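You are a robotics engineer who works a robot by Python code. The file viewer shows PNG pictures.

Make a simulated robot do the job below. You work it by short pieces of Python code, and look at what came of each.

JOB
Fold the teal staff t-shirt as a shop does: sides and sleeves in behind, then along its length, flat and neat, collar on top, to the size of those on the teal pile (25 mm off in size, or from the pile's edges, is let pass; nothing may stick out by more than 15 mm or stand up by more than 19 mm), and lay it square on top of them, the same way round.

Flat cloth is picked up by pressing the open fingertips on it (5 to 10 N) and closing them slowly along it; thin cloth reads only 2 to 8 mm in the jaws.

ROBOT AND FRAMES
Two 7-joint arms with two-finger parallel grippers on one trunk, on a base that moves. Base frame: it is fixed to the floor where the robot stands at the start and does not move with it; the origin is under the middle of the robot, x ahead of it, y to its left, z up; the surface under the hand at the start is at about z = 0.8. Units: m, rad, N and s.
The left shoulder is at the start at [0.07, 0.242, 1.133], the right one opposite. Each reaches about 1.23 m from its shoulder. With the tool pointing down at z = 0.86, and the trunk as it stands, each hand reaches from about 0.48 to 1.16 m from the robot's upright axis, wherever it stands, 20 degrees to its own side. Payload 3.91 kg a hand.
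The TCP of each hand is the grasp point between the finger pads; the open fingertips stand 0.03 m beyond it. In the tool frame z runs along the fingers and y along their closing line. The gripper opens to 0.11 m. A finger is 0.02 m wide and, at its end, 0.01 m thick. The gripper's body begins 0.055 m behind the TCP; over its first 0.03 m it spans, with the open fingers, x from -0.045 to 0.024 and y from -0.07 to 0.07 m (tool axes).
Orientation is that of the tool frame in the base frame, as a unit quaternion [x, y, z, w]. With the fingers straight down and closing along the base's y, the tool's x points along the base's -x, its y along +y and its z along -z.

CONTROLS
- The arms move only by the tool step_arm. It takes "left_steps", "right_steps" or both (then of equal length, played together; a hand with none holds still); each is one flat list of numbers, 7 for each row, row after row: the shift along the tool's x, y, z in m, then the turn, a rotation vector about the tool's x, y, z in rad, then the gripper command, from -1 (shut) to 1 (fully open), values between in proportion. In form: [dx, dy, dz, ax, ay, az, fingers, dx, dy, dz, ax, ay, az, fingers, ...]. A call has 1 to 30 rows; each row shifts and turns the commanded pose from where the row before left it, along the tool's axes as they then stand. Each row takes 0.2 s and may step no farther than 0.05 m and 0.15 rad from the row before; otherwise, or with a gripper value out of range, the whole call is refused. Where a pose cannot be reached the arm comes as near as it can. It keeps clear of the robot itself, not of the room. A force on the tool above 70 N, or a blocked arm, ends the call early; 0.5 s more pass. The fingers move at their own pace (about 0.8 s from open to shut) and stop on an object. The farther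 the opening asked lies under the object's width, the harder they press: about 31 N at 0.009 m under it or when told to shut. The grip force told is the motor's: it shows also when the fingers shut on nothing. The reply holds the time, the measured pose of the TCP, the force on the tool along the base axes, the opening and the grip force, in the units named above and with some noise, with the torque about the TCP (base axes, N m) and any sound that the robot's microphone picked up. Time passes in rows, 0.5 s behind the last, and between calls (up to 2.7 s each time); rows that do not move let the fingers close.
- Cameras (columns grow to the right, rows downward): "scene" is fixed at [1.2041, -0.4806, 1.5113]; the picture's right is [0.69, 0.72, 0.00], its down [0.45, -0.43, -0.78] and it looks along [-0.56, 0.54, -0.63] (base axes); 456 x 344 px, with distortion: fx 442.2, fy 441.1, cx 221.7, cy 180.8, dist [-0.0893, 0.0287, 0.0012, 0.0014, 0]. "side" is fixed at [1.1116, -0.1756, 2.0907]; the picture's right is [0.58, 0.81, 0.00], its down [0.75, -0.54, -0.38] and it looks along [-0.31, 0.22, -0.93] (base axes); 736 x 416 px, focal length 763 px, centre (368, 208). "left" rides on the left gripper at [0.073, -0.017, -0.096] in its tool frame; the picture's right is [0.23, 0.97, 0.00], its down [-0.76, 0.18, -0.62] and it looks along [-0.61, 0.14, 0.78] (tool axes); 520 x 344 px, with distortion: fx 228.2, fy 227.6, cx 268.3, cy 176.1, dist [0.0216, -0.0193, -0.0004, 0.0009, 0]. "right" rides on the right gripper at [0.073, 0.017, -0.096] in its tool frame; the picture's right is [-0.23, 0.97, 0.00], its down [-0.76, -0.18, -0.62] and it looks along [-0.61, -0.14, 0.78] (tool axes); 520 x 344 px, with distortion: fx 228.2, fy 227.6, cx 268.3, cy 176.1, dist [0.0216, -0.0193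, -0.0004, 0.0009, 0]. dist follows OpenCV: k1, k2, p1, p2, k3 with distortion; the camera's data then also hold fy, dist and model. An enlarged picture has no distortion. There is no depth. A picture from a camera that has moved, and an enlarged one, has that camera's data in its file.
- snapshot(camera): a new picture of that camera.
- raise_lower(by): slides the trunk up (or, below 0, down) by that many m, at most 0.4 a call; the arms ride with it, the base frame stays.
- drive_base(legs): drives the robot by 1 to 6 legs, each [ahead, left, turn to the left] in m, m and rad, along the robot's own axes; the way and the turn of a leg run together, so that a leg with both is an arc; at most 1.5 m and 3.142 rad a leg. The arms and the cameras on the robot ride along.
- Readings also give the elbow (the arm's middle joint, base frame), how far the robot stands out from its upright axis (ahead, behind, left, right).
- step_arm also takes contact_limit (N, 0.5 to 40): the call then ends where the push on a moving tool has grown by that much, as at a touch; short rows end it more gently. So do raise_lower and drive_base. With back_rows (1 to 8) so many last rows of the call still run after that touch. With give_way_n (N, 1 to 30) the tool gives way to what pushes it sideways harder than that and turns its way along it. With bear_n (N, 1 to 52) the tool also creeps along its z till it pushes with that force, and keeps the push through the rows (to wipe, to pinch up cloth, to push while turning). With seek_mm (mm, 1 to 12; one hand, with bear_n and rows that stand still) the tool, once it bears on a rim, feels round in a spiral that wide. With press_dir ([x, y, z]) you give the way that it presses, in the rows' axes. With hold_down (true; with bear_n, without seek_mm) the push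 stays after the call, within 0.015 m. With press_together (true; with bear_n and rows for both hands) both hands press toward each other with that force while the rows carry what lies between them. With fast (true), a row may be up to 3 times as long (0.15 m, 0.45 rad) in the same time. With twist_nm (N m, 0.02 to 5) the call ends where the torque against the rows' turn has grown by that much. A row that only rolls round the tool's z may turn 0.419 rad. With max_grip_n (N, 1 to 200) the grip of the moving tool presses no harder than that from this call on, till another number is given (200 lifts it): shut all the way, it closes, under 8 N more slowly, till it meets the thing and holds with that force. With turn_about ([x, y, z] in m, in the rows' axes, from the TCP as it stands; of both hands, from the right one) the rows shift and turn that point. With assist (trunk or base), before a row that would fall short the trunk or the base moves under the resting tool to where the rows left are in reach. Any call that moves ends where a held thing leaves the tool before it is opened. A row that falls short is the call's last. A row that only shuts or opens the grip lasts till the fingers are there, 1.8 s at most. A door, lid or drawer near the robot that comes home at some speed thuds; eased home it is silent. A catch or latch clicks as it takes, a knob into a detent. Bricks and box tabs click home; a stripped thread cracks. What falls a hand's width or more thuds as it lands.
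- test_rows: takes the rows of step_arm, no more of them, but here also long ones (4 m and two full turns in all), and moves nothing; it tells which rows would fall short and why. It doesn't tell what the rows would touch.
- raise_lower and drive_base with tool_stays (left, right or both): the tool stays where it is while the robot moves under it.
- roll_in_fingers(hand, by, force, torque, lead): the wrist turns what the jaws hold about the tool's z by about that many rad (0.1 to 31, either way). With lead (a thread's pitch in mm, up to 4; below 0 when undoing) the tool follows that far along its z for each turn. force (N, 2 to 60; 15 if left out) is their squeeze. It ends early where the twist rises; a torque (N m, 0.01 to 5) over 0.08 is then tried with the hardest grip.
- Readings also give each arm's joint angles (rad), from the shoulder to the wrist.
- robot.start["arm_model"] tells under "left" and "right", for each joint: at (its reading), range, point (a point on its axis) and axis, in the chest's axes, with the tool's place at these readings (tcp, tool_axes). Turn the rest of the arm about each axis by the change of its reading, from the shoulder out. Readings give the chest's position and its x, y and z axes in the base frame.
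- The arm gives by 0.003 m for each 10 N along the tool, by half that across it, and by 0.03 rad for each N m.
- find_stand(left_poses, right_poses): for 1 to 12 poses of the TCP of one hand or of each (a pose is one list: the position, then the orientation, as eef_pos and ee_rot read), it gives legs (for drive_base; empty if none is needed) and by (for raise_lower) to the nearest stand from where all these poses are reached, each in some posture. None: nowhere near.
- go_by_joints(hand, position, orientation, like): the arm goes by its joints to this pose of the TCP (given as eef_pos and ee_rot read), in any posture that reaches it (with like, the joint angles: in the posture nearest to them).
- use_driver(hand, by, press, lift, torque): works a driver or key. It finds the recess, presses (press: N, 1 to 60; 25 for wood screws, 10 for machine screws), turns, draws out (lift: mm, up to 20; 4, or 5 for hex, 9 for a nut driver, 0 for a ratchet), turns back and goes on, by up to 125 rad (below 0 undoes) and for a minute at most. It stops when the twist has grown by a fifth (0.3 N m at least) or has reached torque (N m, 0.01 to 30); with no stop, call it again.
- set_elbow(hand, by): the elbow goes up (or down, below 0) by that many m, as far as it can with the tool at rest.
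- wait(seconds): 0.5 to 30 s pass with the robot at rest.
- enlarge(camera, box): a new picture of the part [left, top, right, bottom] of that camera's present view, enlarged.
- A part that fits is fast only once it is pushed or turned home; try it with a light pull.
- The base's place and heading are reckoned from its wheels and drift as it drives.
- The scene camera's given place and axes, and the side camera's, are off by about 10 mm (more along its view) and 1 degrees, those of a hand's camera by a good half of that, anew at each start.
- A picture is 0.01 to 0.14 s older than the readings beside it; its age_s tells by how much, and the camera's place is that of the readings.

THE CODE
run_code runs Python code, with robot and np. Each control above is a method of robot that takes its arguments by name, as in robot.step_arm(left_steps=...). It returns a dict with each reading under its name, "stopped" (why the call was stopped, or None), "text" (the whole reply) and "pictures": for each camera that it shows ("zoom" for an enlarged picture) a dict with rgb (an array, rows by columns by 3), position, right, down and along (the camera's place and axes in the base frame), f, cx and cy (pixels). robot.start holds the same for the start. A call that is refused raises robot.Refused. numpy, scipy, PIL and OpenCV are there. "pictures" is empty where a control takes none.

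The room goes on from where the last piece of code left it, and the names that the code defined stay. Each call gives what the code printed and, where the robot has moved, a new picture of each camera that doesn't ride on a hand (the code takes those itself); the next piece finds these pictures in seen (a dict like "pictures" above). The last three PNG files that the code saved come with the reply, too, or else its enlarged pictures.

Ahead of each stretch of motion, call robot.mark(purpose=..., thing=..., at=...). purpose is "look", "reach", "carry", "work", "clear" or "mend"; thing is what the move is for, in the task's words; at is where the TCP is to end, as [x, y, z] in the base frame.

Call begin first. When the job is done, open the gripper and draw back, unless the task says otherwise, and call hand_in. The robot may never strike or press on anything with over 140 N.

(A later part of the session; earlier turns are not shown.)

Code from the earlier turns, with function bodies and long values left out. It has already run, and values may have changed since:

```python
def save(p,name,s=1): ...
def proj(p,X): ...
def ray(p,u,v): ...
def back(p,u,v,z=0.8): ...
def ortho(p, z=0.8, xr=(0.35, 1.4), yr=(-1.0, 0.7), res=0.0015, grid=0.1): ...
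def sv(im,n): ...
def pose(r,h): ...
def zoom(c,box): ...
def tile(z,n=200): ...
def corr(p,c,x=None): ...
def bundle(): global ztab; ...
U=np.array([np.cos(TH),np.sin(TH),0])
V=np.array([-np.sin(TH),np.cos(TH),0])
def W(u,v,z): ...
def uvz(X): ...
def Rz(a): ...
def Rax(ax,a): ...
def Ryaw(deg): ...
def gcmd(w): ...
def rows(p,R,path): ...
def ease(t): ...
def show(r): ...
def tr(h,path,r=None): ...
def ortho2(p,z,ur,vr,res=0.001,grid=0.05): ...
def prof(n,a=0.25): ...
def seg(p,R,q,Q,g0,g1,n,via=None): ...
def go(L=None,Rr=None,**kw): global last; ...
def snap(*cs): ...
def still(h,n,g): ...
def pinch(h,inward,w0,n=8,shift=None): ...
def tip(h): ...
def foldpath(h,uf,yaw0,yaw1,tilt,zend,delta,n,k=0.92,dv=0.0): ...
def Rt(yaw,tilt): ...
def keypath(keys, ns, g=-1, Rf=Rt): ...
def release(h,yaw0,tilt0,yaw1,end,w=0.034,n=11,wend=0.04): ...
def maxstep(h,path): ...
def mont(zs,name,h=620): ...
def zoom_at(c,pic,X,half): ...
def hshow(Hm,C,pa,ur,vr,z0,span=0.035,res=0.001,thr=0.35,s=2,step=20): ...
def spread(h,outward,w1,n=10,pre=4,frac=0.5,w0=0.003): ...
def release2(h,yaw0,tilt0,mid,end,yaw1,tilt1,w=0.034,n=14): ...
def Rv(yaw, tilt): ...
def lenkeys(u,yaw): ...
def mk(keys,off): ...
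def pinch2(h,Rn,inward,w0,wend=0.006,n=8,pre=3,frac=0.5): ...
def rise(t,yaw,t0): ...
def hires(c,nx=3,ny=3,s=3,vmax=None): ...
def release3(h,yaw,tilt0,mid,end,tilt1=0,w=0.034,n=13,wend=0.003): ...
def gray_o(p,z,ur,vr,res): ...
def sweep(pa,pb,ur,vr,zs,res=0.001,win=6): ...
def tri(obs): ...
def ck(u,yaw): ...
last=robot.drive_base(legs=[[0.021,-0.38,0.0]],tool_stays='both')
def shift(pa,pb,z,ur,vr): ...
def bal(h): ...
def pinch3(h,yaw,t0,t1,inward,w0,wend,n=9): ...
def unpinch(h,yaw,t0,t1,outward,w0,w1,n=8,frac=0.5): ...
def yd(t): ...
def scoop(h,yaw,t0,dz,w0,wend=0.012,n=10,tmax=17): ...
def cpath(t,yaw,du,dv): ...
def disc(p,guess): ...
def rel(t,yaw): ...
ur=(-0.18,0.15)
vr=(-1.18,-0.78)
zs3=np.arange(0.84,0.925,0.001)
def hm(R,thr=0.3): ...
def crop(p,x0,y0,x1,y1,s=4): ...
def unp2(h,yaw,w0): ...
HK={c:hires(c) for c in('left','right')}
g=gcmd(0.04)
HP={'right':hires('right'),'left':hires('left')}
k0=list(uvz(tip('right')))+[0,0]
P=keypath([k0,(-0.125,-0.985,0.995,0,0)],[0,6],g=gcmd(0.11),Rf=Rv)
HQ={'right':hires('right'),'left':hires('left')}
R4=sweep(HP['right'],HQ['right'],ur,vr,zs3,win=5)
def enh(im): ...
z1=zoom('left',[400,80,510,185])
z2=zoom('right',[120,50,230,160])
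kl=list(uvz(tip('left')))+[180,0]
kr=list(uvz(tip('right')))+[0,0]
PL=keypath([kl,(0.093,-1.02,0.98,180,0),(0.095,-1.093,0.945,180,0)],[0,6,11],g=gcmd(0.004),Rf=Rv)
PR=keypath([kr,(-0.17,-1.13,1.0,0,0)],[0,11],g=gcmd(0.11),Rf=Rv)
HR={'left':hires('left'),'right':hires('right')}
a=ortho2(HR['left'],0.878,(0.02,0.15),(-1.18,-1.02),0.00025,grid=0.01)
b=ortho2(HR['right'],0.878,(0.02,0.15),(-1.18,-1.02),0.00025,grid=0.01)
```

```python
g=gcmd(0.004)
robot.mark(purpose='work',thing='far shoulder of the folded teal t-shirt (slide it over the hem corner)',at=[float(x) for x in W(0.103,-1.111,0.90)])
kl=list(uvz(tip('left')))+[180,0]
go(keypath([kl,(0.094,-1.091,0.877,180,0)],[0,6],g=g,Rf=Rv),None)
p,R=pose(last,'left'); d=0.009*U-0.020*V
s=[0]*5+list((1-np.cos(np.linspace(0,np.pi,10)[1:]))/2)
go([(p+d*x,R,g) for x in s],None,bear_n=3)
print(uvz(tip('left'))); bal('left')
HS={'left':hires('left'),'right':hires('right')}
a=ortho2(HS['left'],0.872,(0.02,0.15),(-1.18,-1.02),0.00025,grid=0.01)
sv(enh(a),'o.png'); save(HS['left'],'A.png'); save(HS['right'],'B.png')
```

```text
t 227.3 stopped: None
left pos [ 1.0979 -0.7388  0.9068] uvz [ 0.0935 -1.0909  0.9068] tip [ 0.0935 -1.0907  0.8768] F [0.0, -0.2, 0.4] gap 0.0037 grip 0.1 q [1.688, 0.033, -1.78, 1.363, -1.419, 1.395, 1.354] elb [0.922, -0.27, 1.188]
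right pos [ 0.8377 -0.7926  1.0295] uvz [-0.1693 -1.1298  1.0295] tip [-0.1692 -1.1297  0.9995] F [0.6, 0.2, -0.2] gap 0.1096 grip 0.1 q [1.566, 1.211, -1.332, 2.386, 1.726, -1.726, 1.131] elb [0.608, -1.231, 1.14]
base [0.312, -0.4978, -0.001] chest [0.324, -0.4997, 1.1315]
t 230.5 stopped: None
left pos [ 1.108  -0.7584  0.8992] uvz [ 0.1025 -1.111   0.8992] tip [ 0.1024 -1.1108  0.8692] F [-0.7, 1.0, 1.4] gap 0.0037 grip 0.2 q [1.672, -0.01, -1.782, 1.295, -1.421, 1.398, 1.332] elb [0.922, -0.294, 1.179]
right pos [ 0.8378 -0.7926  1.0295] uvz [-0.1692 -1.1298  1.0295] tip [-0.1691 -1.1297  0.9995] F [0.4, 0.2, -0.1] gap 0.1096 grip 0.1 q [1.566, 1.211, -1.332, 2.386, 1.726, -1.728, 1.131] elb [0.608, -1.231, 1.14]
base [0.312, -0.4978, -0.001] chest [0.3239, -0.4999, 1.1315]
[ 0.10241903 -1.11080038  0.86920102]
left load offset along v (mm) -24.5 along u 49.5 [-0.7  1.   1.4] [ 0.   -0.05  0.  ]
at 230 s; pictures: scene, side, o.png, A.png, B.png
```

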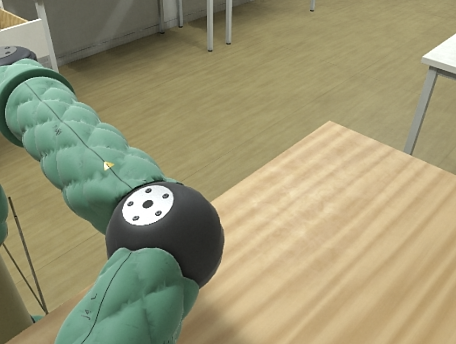

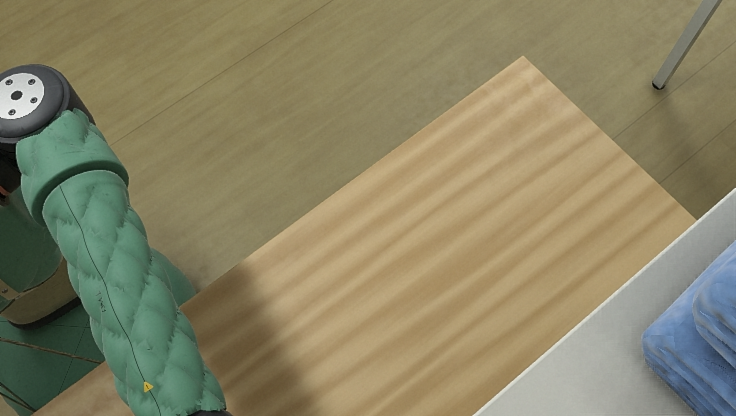

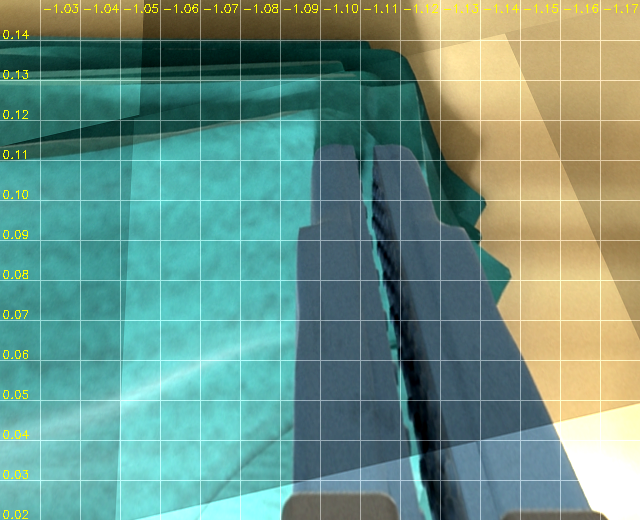

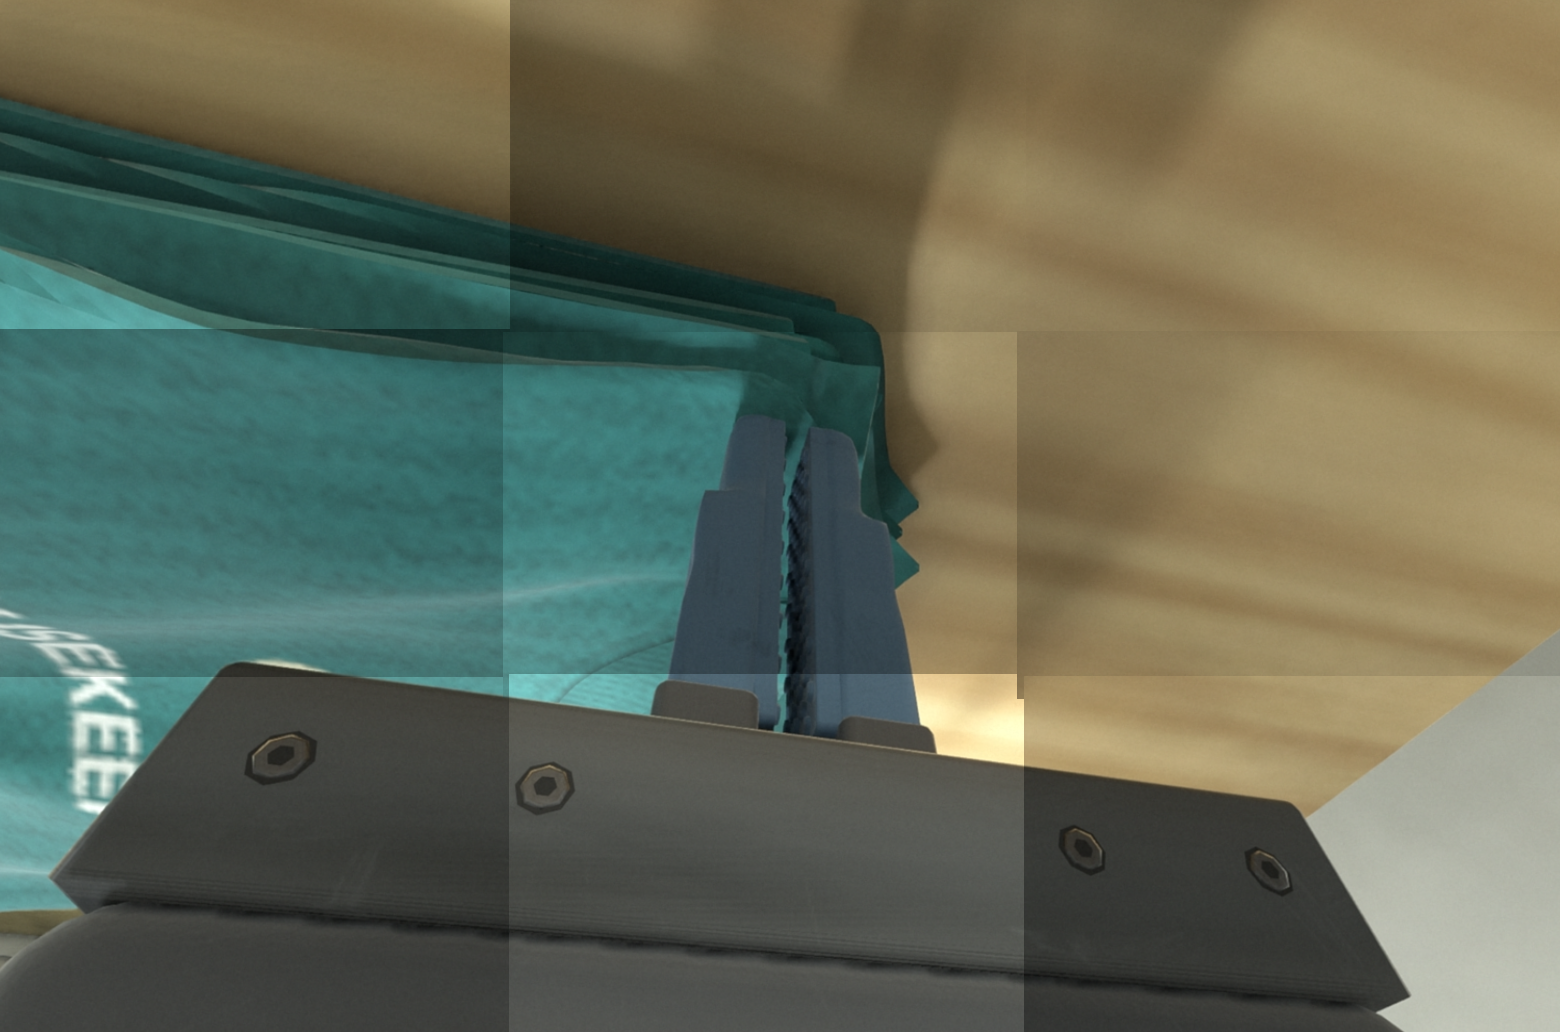

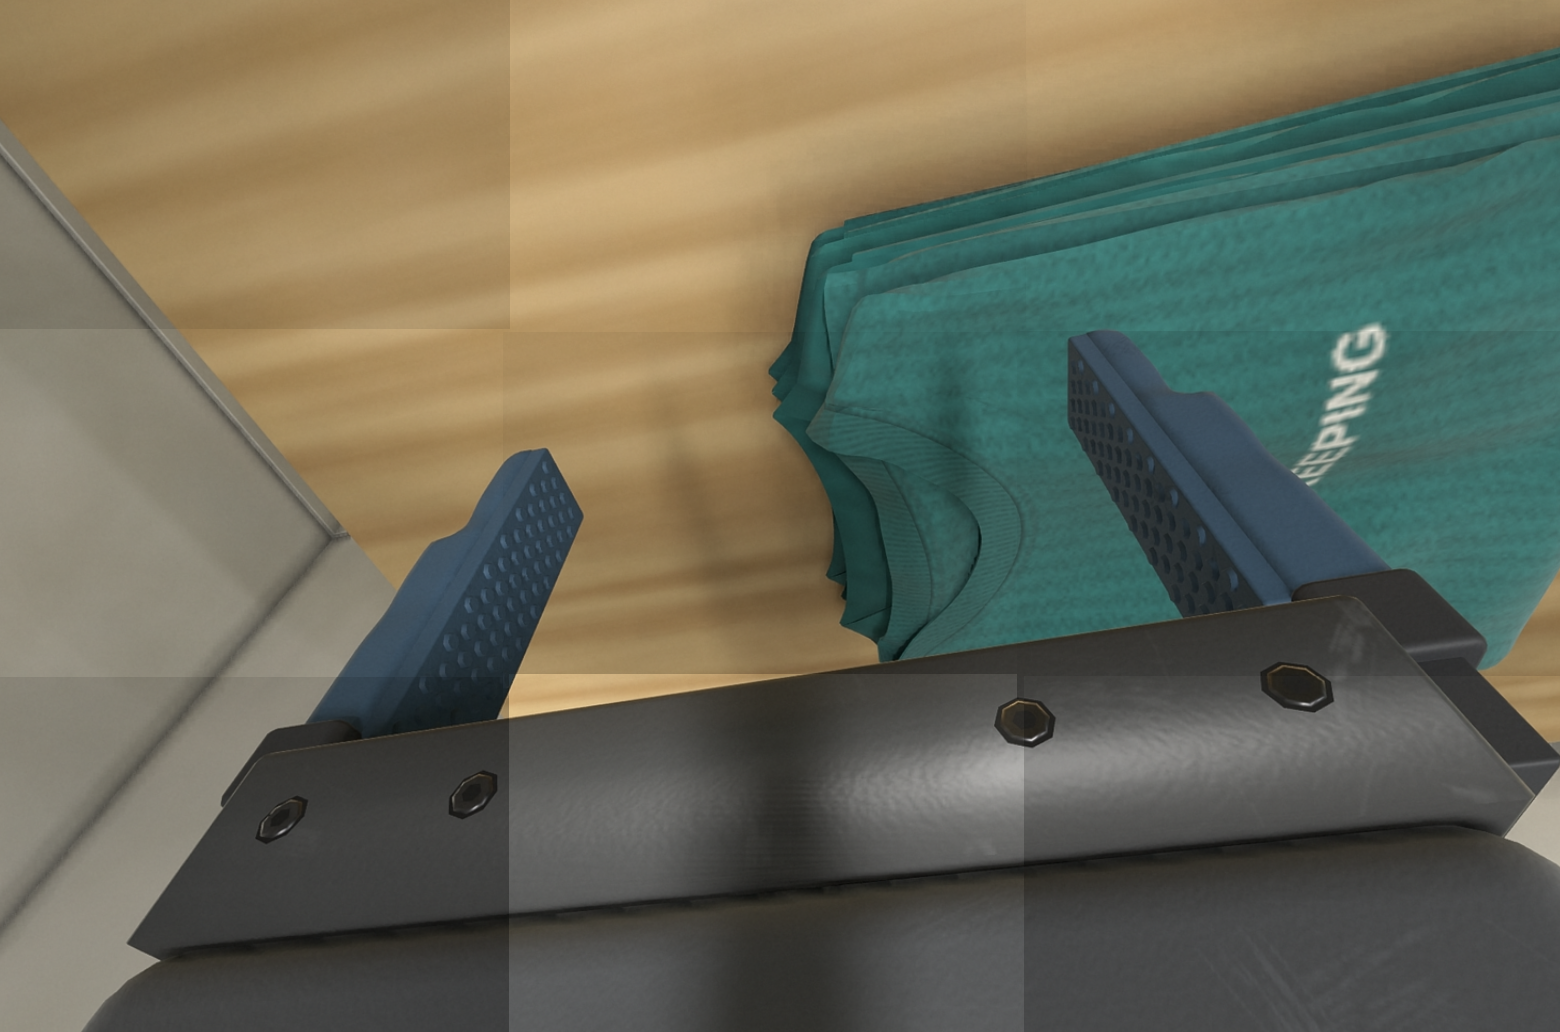

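```python
robot.mark(purpose='reach',thing='far shoulder of the folded teal t-shirt',at=[float(x) for x in W(0.096,-1.085,0.965)])
kl=list(uvz(tip('left')))+[180,0]
go(keypath([kl,(0.102,-1.11,0.895,180,0),(0.096,-1.085,0.94,180,0)],[0,3,7],g=g,Rf=Rv),None)
HT={'left':hires('left'),'right':hires('right')}
a=ortho2(HT['left'],0.876,(0.02,0.15),(-1.18,-1.02),0.00025,grid=0.01)
b=ortho2(HR['left'],0.876,(0.02,0.15),(-1.18,-1.02),0.00025,grid=0.01)
sv(enh(np.hstack([b,a])),'o.png'); save(HT['left'],'A.png')
```

```text
t 232.3 stopped: None
left pos [ 1.1003 -0.7317  0.9695] uvz [ 0.0963 -1.0839  0.9695] tip [ 0.0962 -1.0841  0.9395] F [-0.3, 0.2, -0.1] gap 0.0037 grip 0.1 q [1.74, 0.056, -1.733, 1.374, -1.377, 1.447, 1.353] elb [0.918, -0.258, 1.218]
right pos [ 0.8381 -0.793   1.0288] uvz [-0.169  -1.1302  1.0288] tip [-0.1688 -1.1301  0.9988] F [0.3, 0.1, -0.3] gap 0.1096 grip 0.0 q [1.564, 1.213, -1.332, 2.386, 1.724, -1.726, 1.129] elb [0.607, -1.231, 1.14]
base [0.312, -0.4979, -0.001] chest [0.324, -0.4996, 1.1315]
at 232 s; pictures: scene, side, o.png, A.png
```

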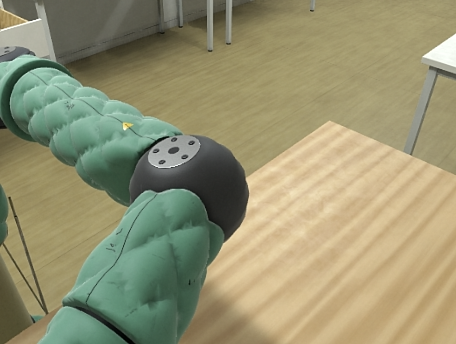

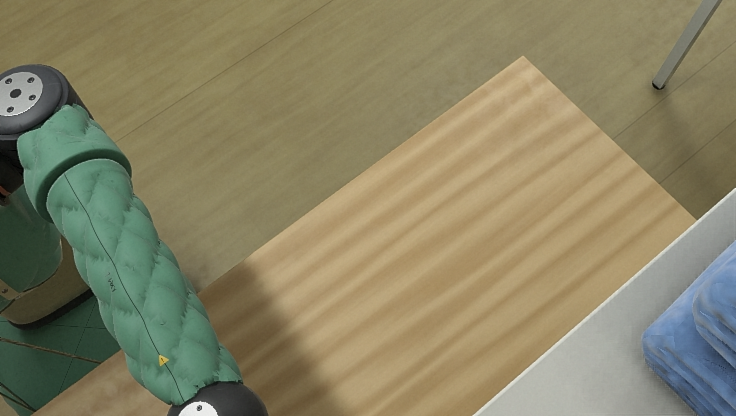

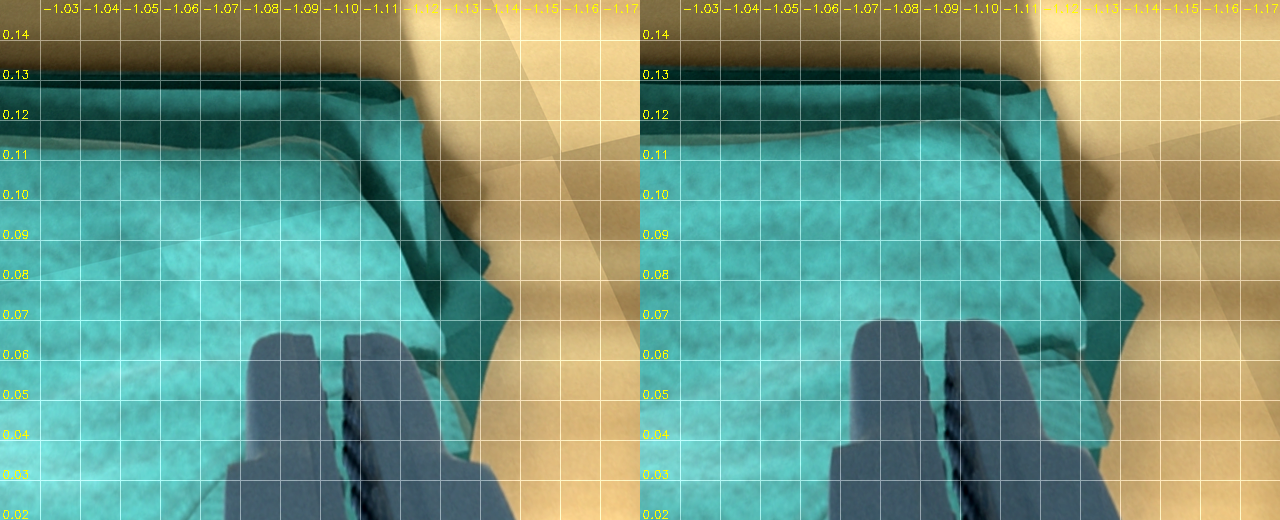

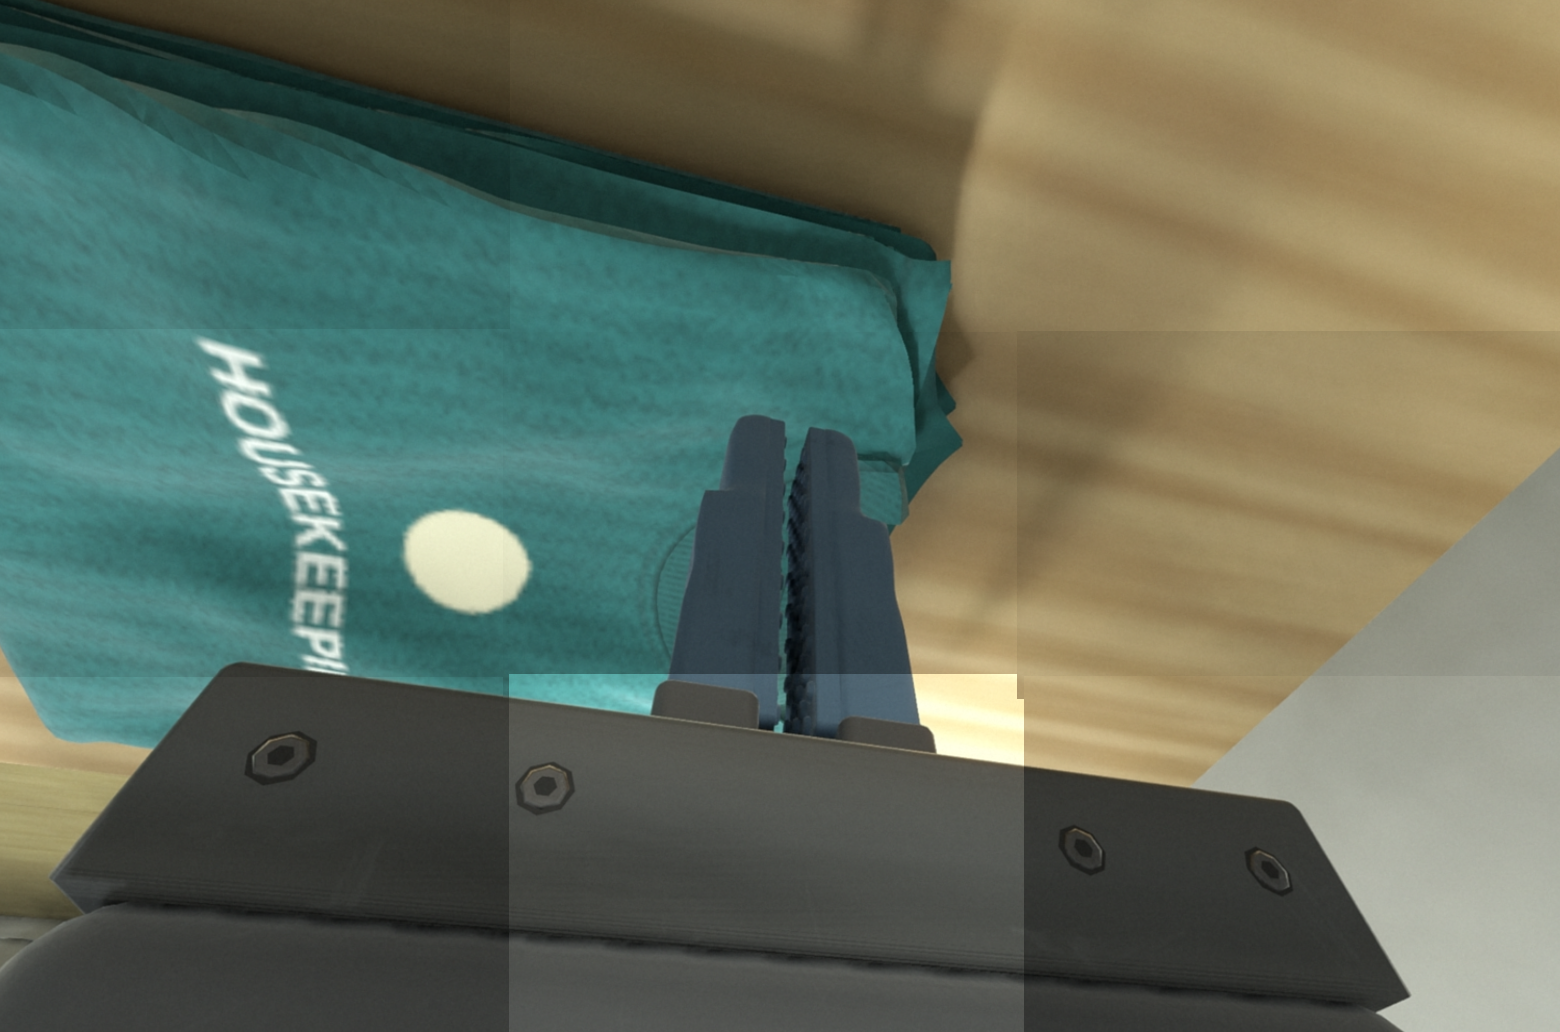

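```python
robot.mark(purpose='work',thing='far shoulder of the folded teal t-shirt (slide it over the hem corner)',at=[float(x) for x in W(0.104,-1.108,0.90)])
kl=list(uvz(tip('left')))+[180,0]
go(keypath([kl,(0.097,-1.083,0.873,180,0)],[0,6],g=g,Rf=Rv),None)
p,R=pose(last,'left'); d=0.007*U-0.024*V
s=[0]*5+list((1-np.cos(np.linspace(0,np.pi,11)[1:]))/2)
go([(p+d*x,R,g) for x in s],None,bear_n=6)
print(uvz(tip('left'))); bal('left')
HS2={'left':hires('left'),'right':hires('right')}
a=ortho2(HS2['left'],0.870,(0.02,0.15),(-1.18,-1.02),0.00025,grid=0.01)
b=ortho2(HS['left'],0.870,(0.02,0.15),(-1.18,-1.02),0.00025,grid=0.01)
sv(enh(np.hstack([b,a])),'o.png'); save(HS2['left'],'A.png'); save(HS2['right'],'B.png')
```

```text
t 233.8 stopped: None
left pos [ 1.1016 -0.7309  0.903 ] uvz [ 0.0976 -1.0832  0.903 ] tip [ 0.0979 -1.0833  0.873 ] F [0.0, 0.4, 0.3] gap 0.0037 grip 0.5 q [1.681, 0.051, -1.778, 1.375, -1.438, 1.384, 1.363] elb [0.923, -0.261, 1.184]
right pos [ 0.8379 -0.793   1.029 ] uvz [-0.1692 -1.1302  1.029 ] tip [-0.1689 -1.1301  0.999 ] F [0.3, 0.1, -0.2] gap 0.1096 grip 0.0 q [1.564, 1.213, -1.332, 2.386, 1.724, -1.726, 1.129] elb [0.607, -1.231, 1.14]
base [0.312, -0.4978, -0.001] chest [0.324, -0.4996, 1.1315]
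t 237.2 stopped: None
left pos [ 1.11   -0.7529  0.8979] uvz [ 0.1048 -1.1057  0.8979] tip [ 0.105  -1.1056  0.8679] F [-1.7, 3.3, 5.2] gap 0.0037 grip 0.4 q [1.667, 0.0, -1.778, 1.304, -1.436, 1.393, 1.342] elb [0.922, -0.288, 1.177]
right pos [ 0.8379 -0.7928  1.029 ] uvz [-0.1691 -1.13    1.029 ] tip [-0.1689 -1.1299  0.999 ] F [0.2, 0.2, -0.2] gap 0.1096 grip 0.1 q [1.564, 1.213, -1.332, 2.384, 1.724, -1.726, 1.129] elb [0.608, -1.231, 1.139]
base [0.312, -0.4978, 0.0] chest [0.3232, -0.4993, 1.1315]
[ 0.10496286 -1.10560988  0.8679006 ]
left load offset along v (mm) -1.7 along u -2.0 [-1.7  3.3  5.2] [0.09 0.06 0.01]
at 237 s; pictures: scene, side, o.png, A.png, B.png
```

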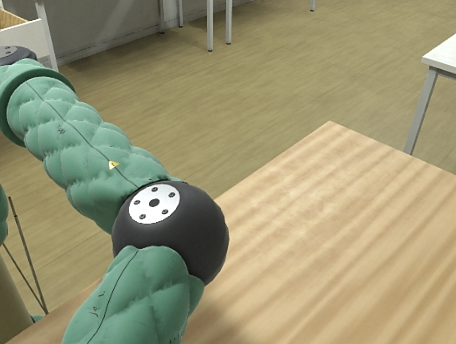

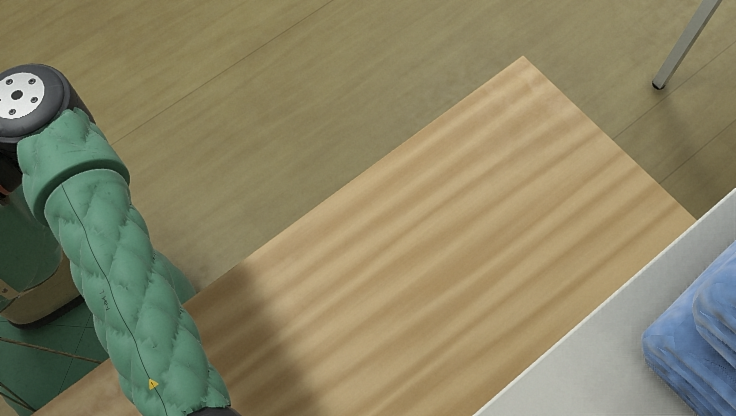

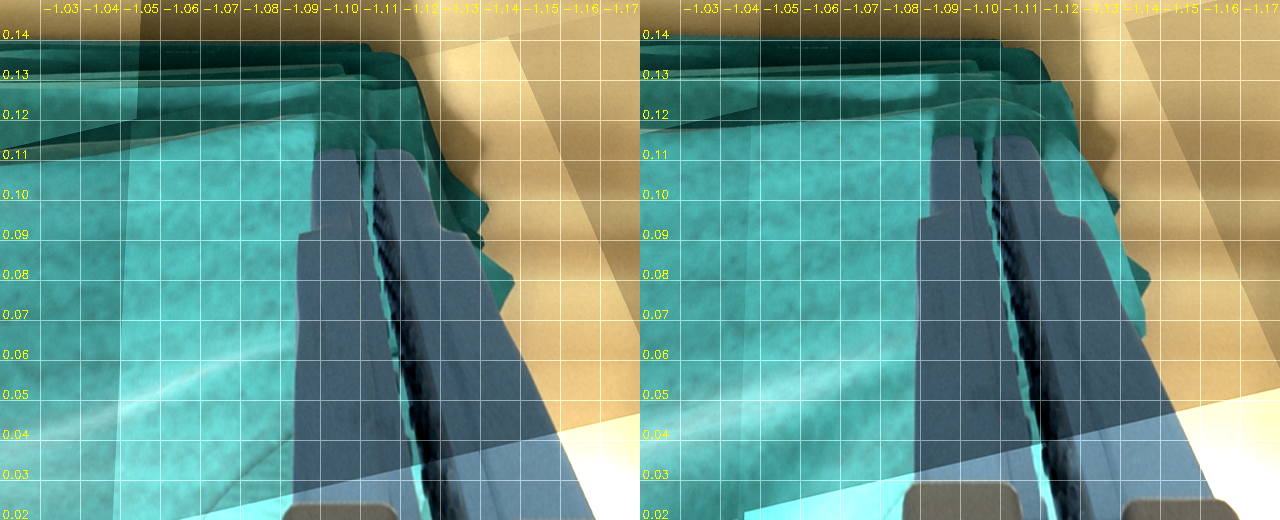

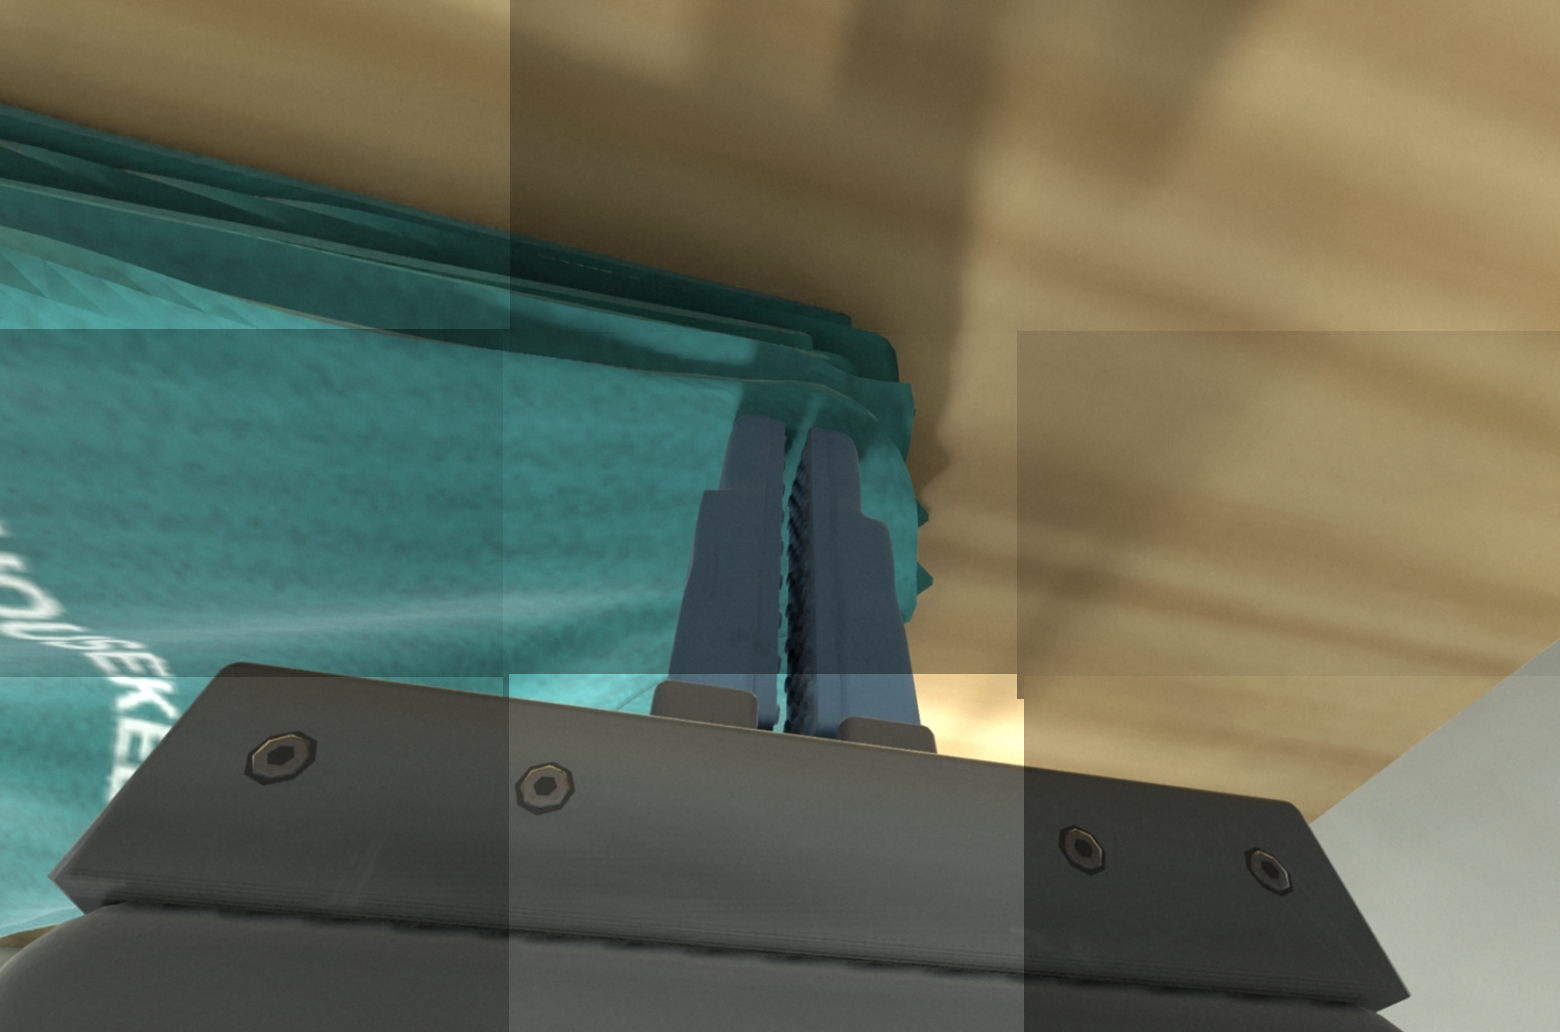

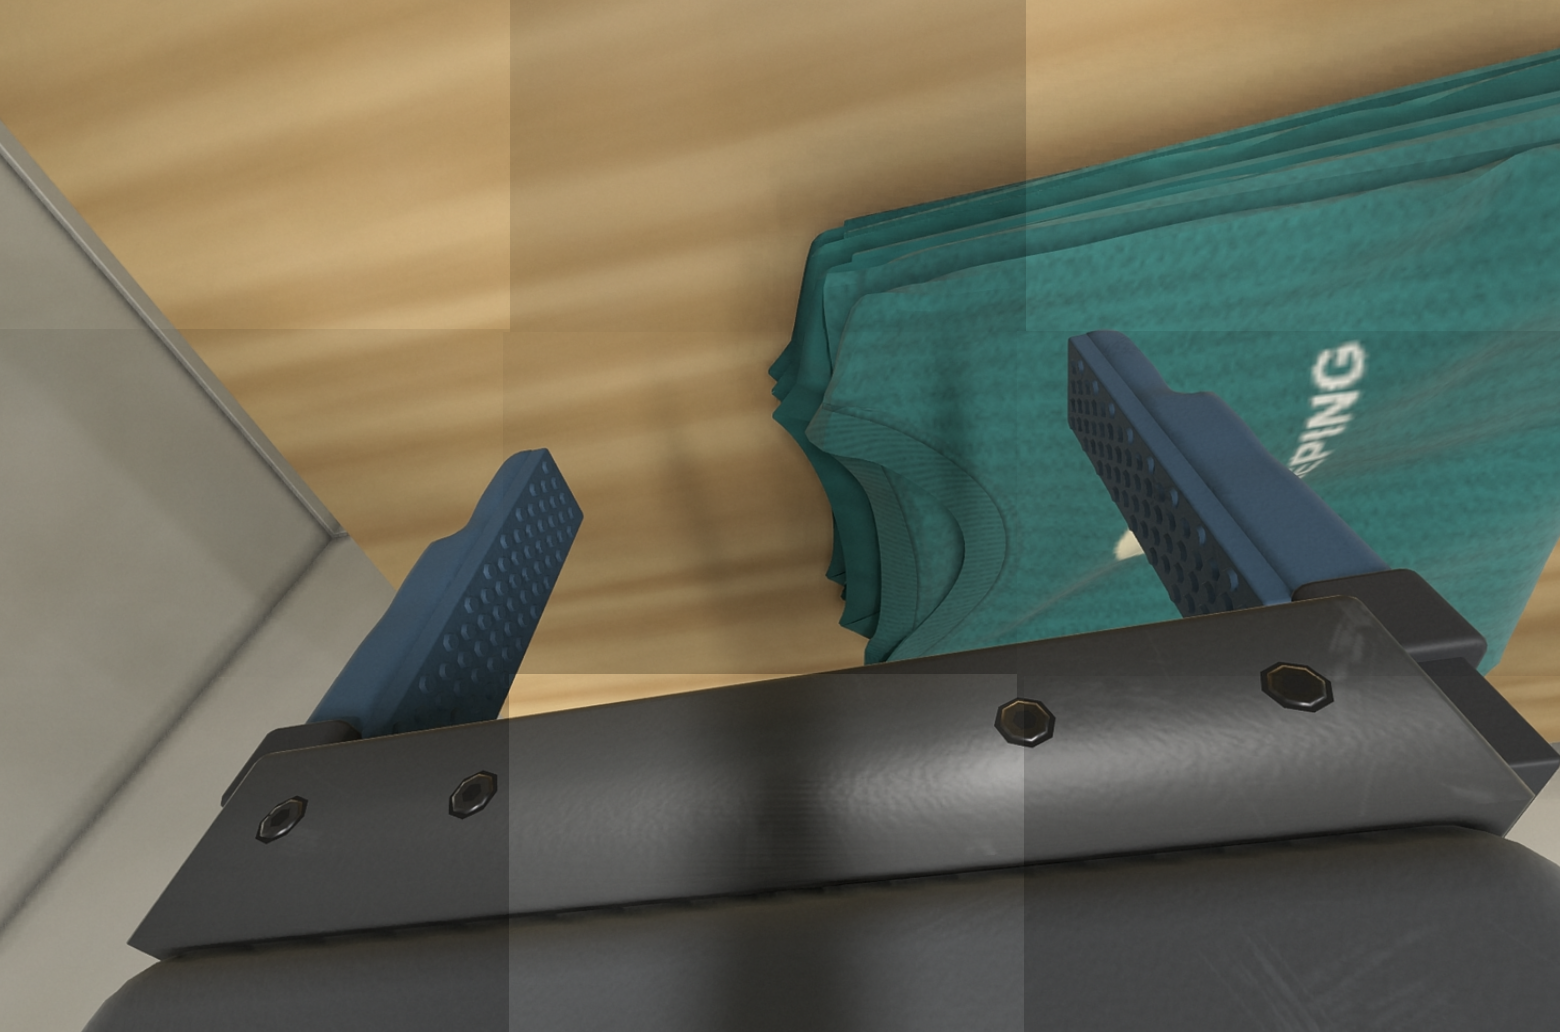

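```python
robot.mark(purpose='clear',thing='folded teal t-shirt on the pile',at=[float(x) for x in W(0.075,-0.88,1.02)])
kl=list(uvz(tip('left')))+[180,0]
go(keypath([kl,(0.105,-1.1065,0.885,180,0),(0.085,-1.09,0.975,180,0)],[0,3,8],g=g,Rf=Rv),None)
HU={'left':hires('left'),'right':hires('right')}
a=ortho2(HU['left'],0.874,(0.02,0.15),(-1.18,-1.02),0.00025,grid=0.01)
b=ortho2(HU['right'],0.874,(-0.18,-0.05),(-1.18,-1.02),0.00025,grid=0.01)
sv(enh(np.hstack([a,b])),'o.png'); save(HU['left'],'A.png')
```

```text
t 239.3 stopped: None
left pos [ 1.0896 -0.7392  1.0027] uvz [ 0.0852 -1.0908  1.0027] tip [ 0.0852 -1.0909  0.9727] F [0.6, 0.2, -0.1] gap 0.0037 grip 0.0 q [1.768, 0.051, -1.702, 1.384, -1.361, 1.482, 1.363] elb [0.916, -0.261, 1.234]
right pos [ 0.8382 -0.793   1.0288] uvz [-0.1689 -1.1302  1.0288] tip [-0.1687 -1.1301  0.9988] F [0.2, 0.0, 0.0] gap 0.1096 grip 0.1 q [1.564, 1.213, -1.332, 2.386, 1.724, -1.726, 1.129] elb [0.608, -1.231, 1.14]
base [0.312, -0.4978, -0.001] chest [0.324, -0.4997, 1.1315]
at 239 s; pictures: scene, side, o.png, A.png
```

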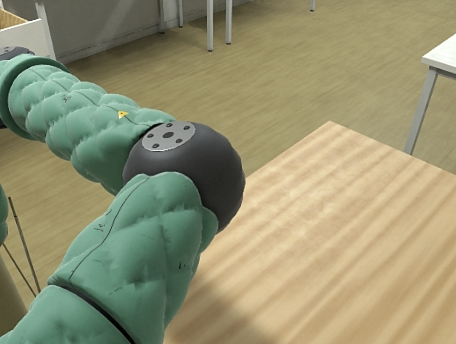

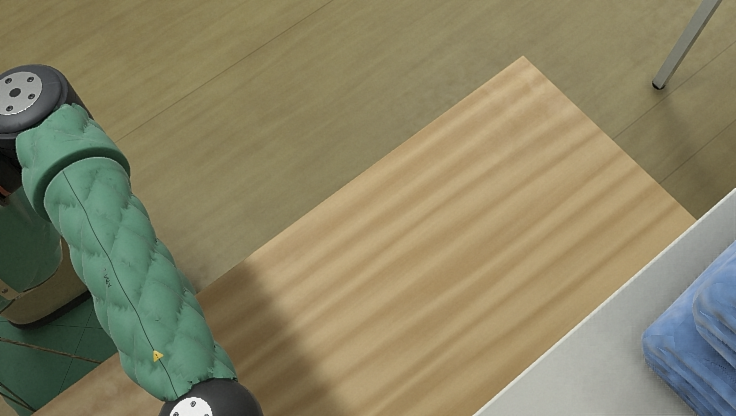

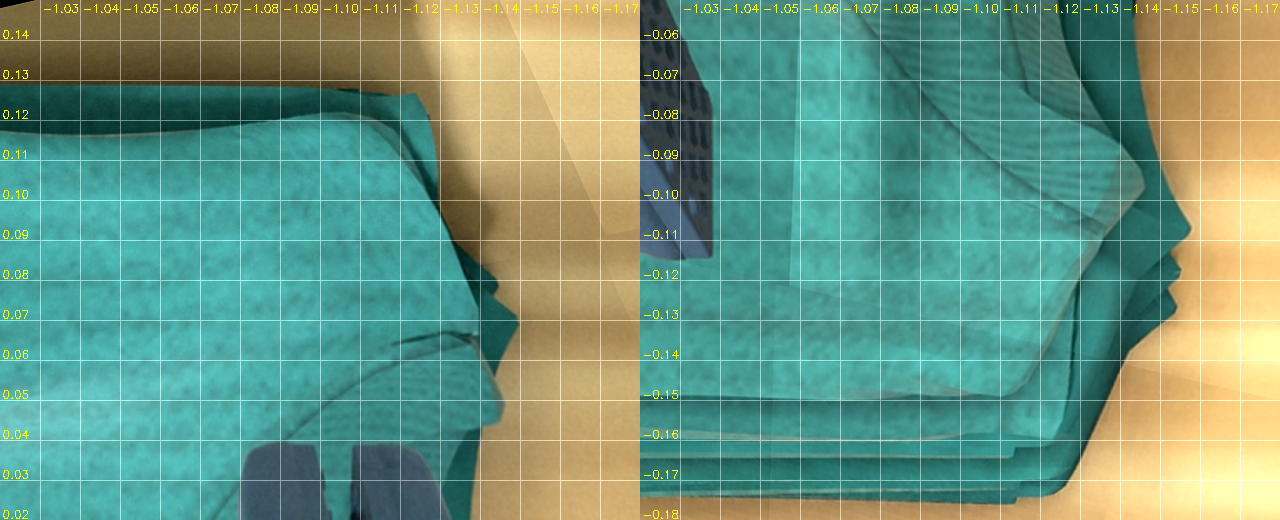

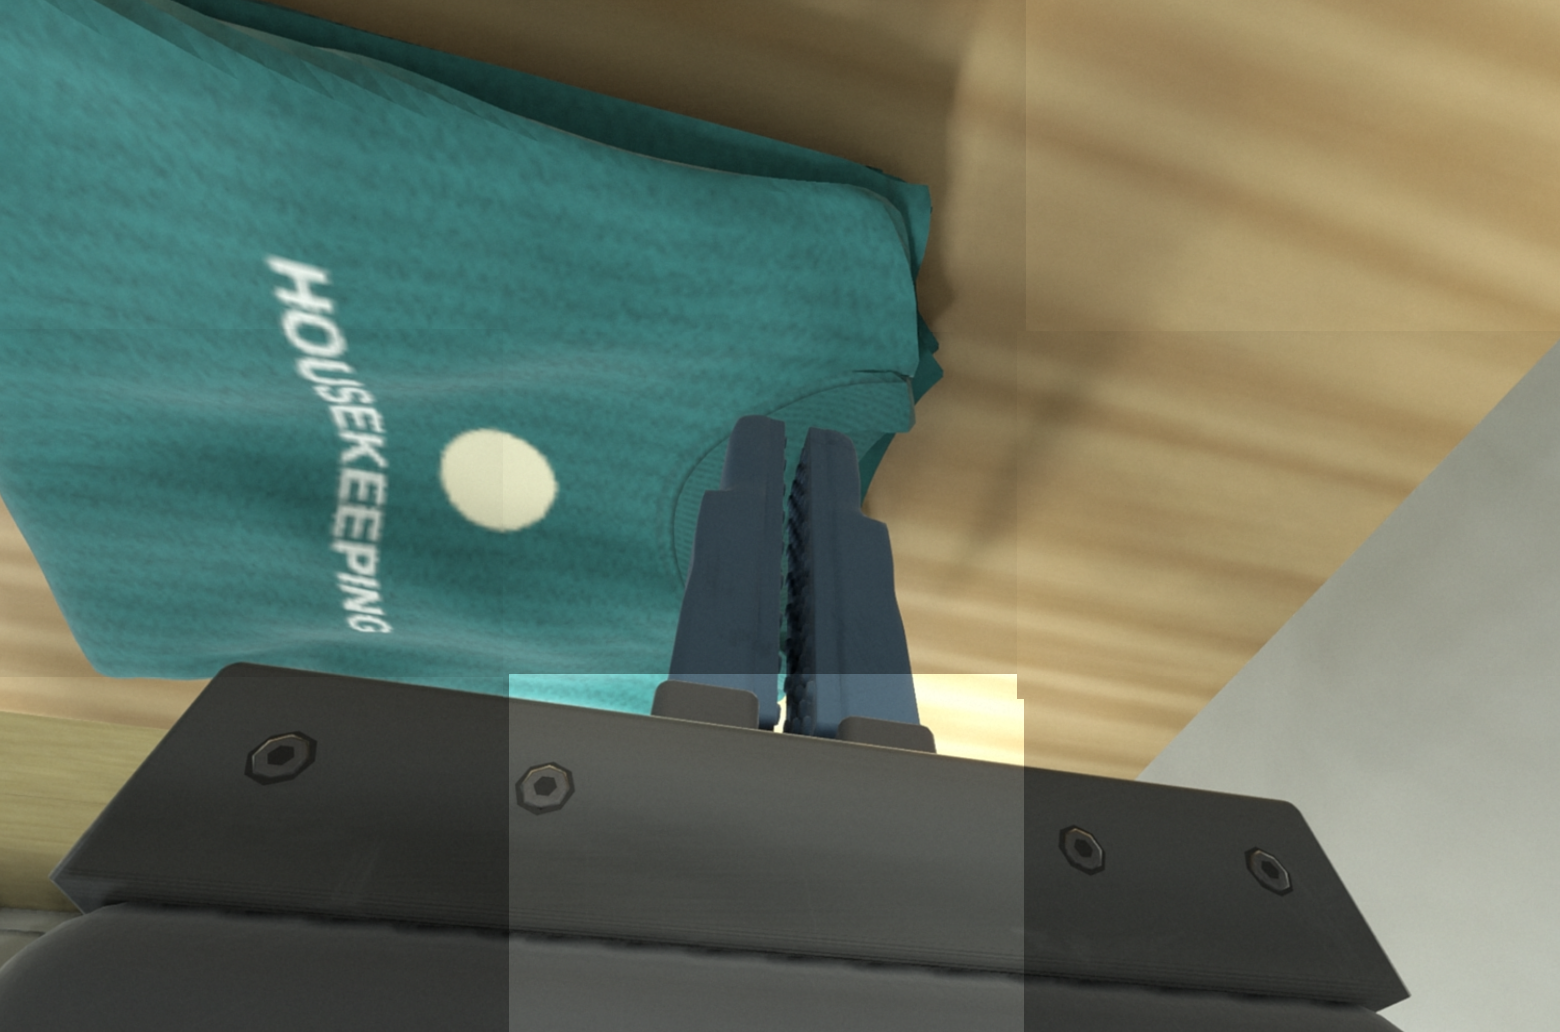

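```python
robot.mark(purpose='work',thing='near shoulder of the folded teal t-shirt (slide it over the hem corner)',at=[float(x) for x in W(-0.136,-1.106,0.90)])
kl=list(uvz(tip('left')))+[180,0]; kr=list(uvz(tip('right')))+[0,0]
PL=keypath([kl,(0.085,-0.985,0.985,180,0)],[0,11],g=gcmd(0.004),Rf=Rv)
PR=keypath([kr,(-0.131,-1.09,0.925,0,0),(-0.129,-1.087,0.874,0,0)],[0,6,11],g=gcmd(0.004),Rf=Rv)
print(maxstep('left',PL),maxstep('right',PR))
go(PL,PR)
p,R=pose(last,'right'); d=-0.008*U-0.019*V
s=[0]*5+list((1-np.cos(np.linspace(0,np.pi,10)[1:]))/2)
go(None,[(p+d*x,R,g) for x in s],bear_n=6)
print(uvz(tip('right'))); bal('right')
HV={'left':hires('left'),'right':hires('right')}
b=ortho2(HV['right'],0.870,(-0.18,-0.05),(-1.18,-1.02),0.00025,grid=0.01)
sv(enh(b),'o.png'); save(HV['right'],'A.png'); save(HV['left'],'B.png')
```

```text
(np.float64(0.0145), np.float64(0.008)) (np.float64(0.0208), np.float64(0.007))
t 242.0 stopped: None
left pos [ 1.0833 -0.6337  1.0147] uvz [ 0.0849 -0.9851  1.0147] tip [ 0.0849 -0.9852  0.9847] F [0.1, 0.0, 0.0] gap 0.0037 grip 0.0 q [1.796, 0.241, -1.71, 1.567, -1.358, 1.482, 1.363] elb [0.905, -0.159, 1.246]
right pos [ 0.8752 -0.748   0.9043] uvz [-0.1294 -1.0874  0.9043] tip [-0.1295 -1.0875  0.8743] F [0.1, -0.4, 0.2] gap 0.0037 grip 0.0 q [1.415, 1.096, -1.466, 2.323, 1.491, -1.599, 1.168] elb [0.661, -1.201, 1.092]
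base [0.312, -0.4978, -0.001] chest [0.3243, -0.4983, 1.1313]
t 245.1 stopped: None
left pos [ 1.0831 -0.6336  1.0149] uvz [ 0.0847 -0.985   1.0149] tip [ 0.0847 -0.9851  0.9849] F [0.0, -0.2, 0.3] gap 0.0037 grip 0.1 q [1.796, 0.239, -1.71, 1.567, -1.358, 1.482, 1.363] elb [0.905, -0.159, 1.246]
right pos [ 0.8685 -0.7665  0.8969] uvz [-0.1371 -1.1055  0.8969] tip [-0.137  -1.1055  0.8669] F [0.7, 2.9, 4.4] gap 0.0039 grip 0.4 q [1.396, 1.141, -1.466, 2.337, 1.47, -1.581, 1.134] elb [0.639, -1.213, 1.091]
base [0.312, -0.4978, -0.001] chest [0.3238, -0.498, 1.1313]
[-0.13704123 -1.10548652  0.86690006]
right load offset along v (mm) 3.1 along u -2.4 [0.7 2.9 4.4] [ 0.1  -0.01  0.01]
at 245 s; pictures: scene, side, o.png, A.png, B.png
```

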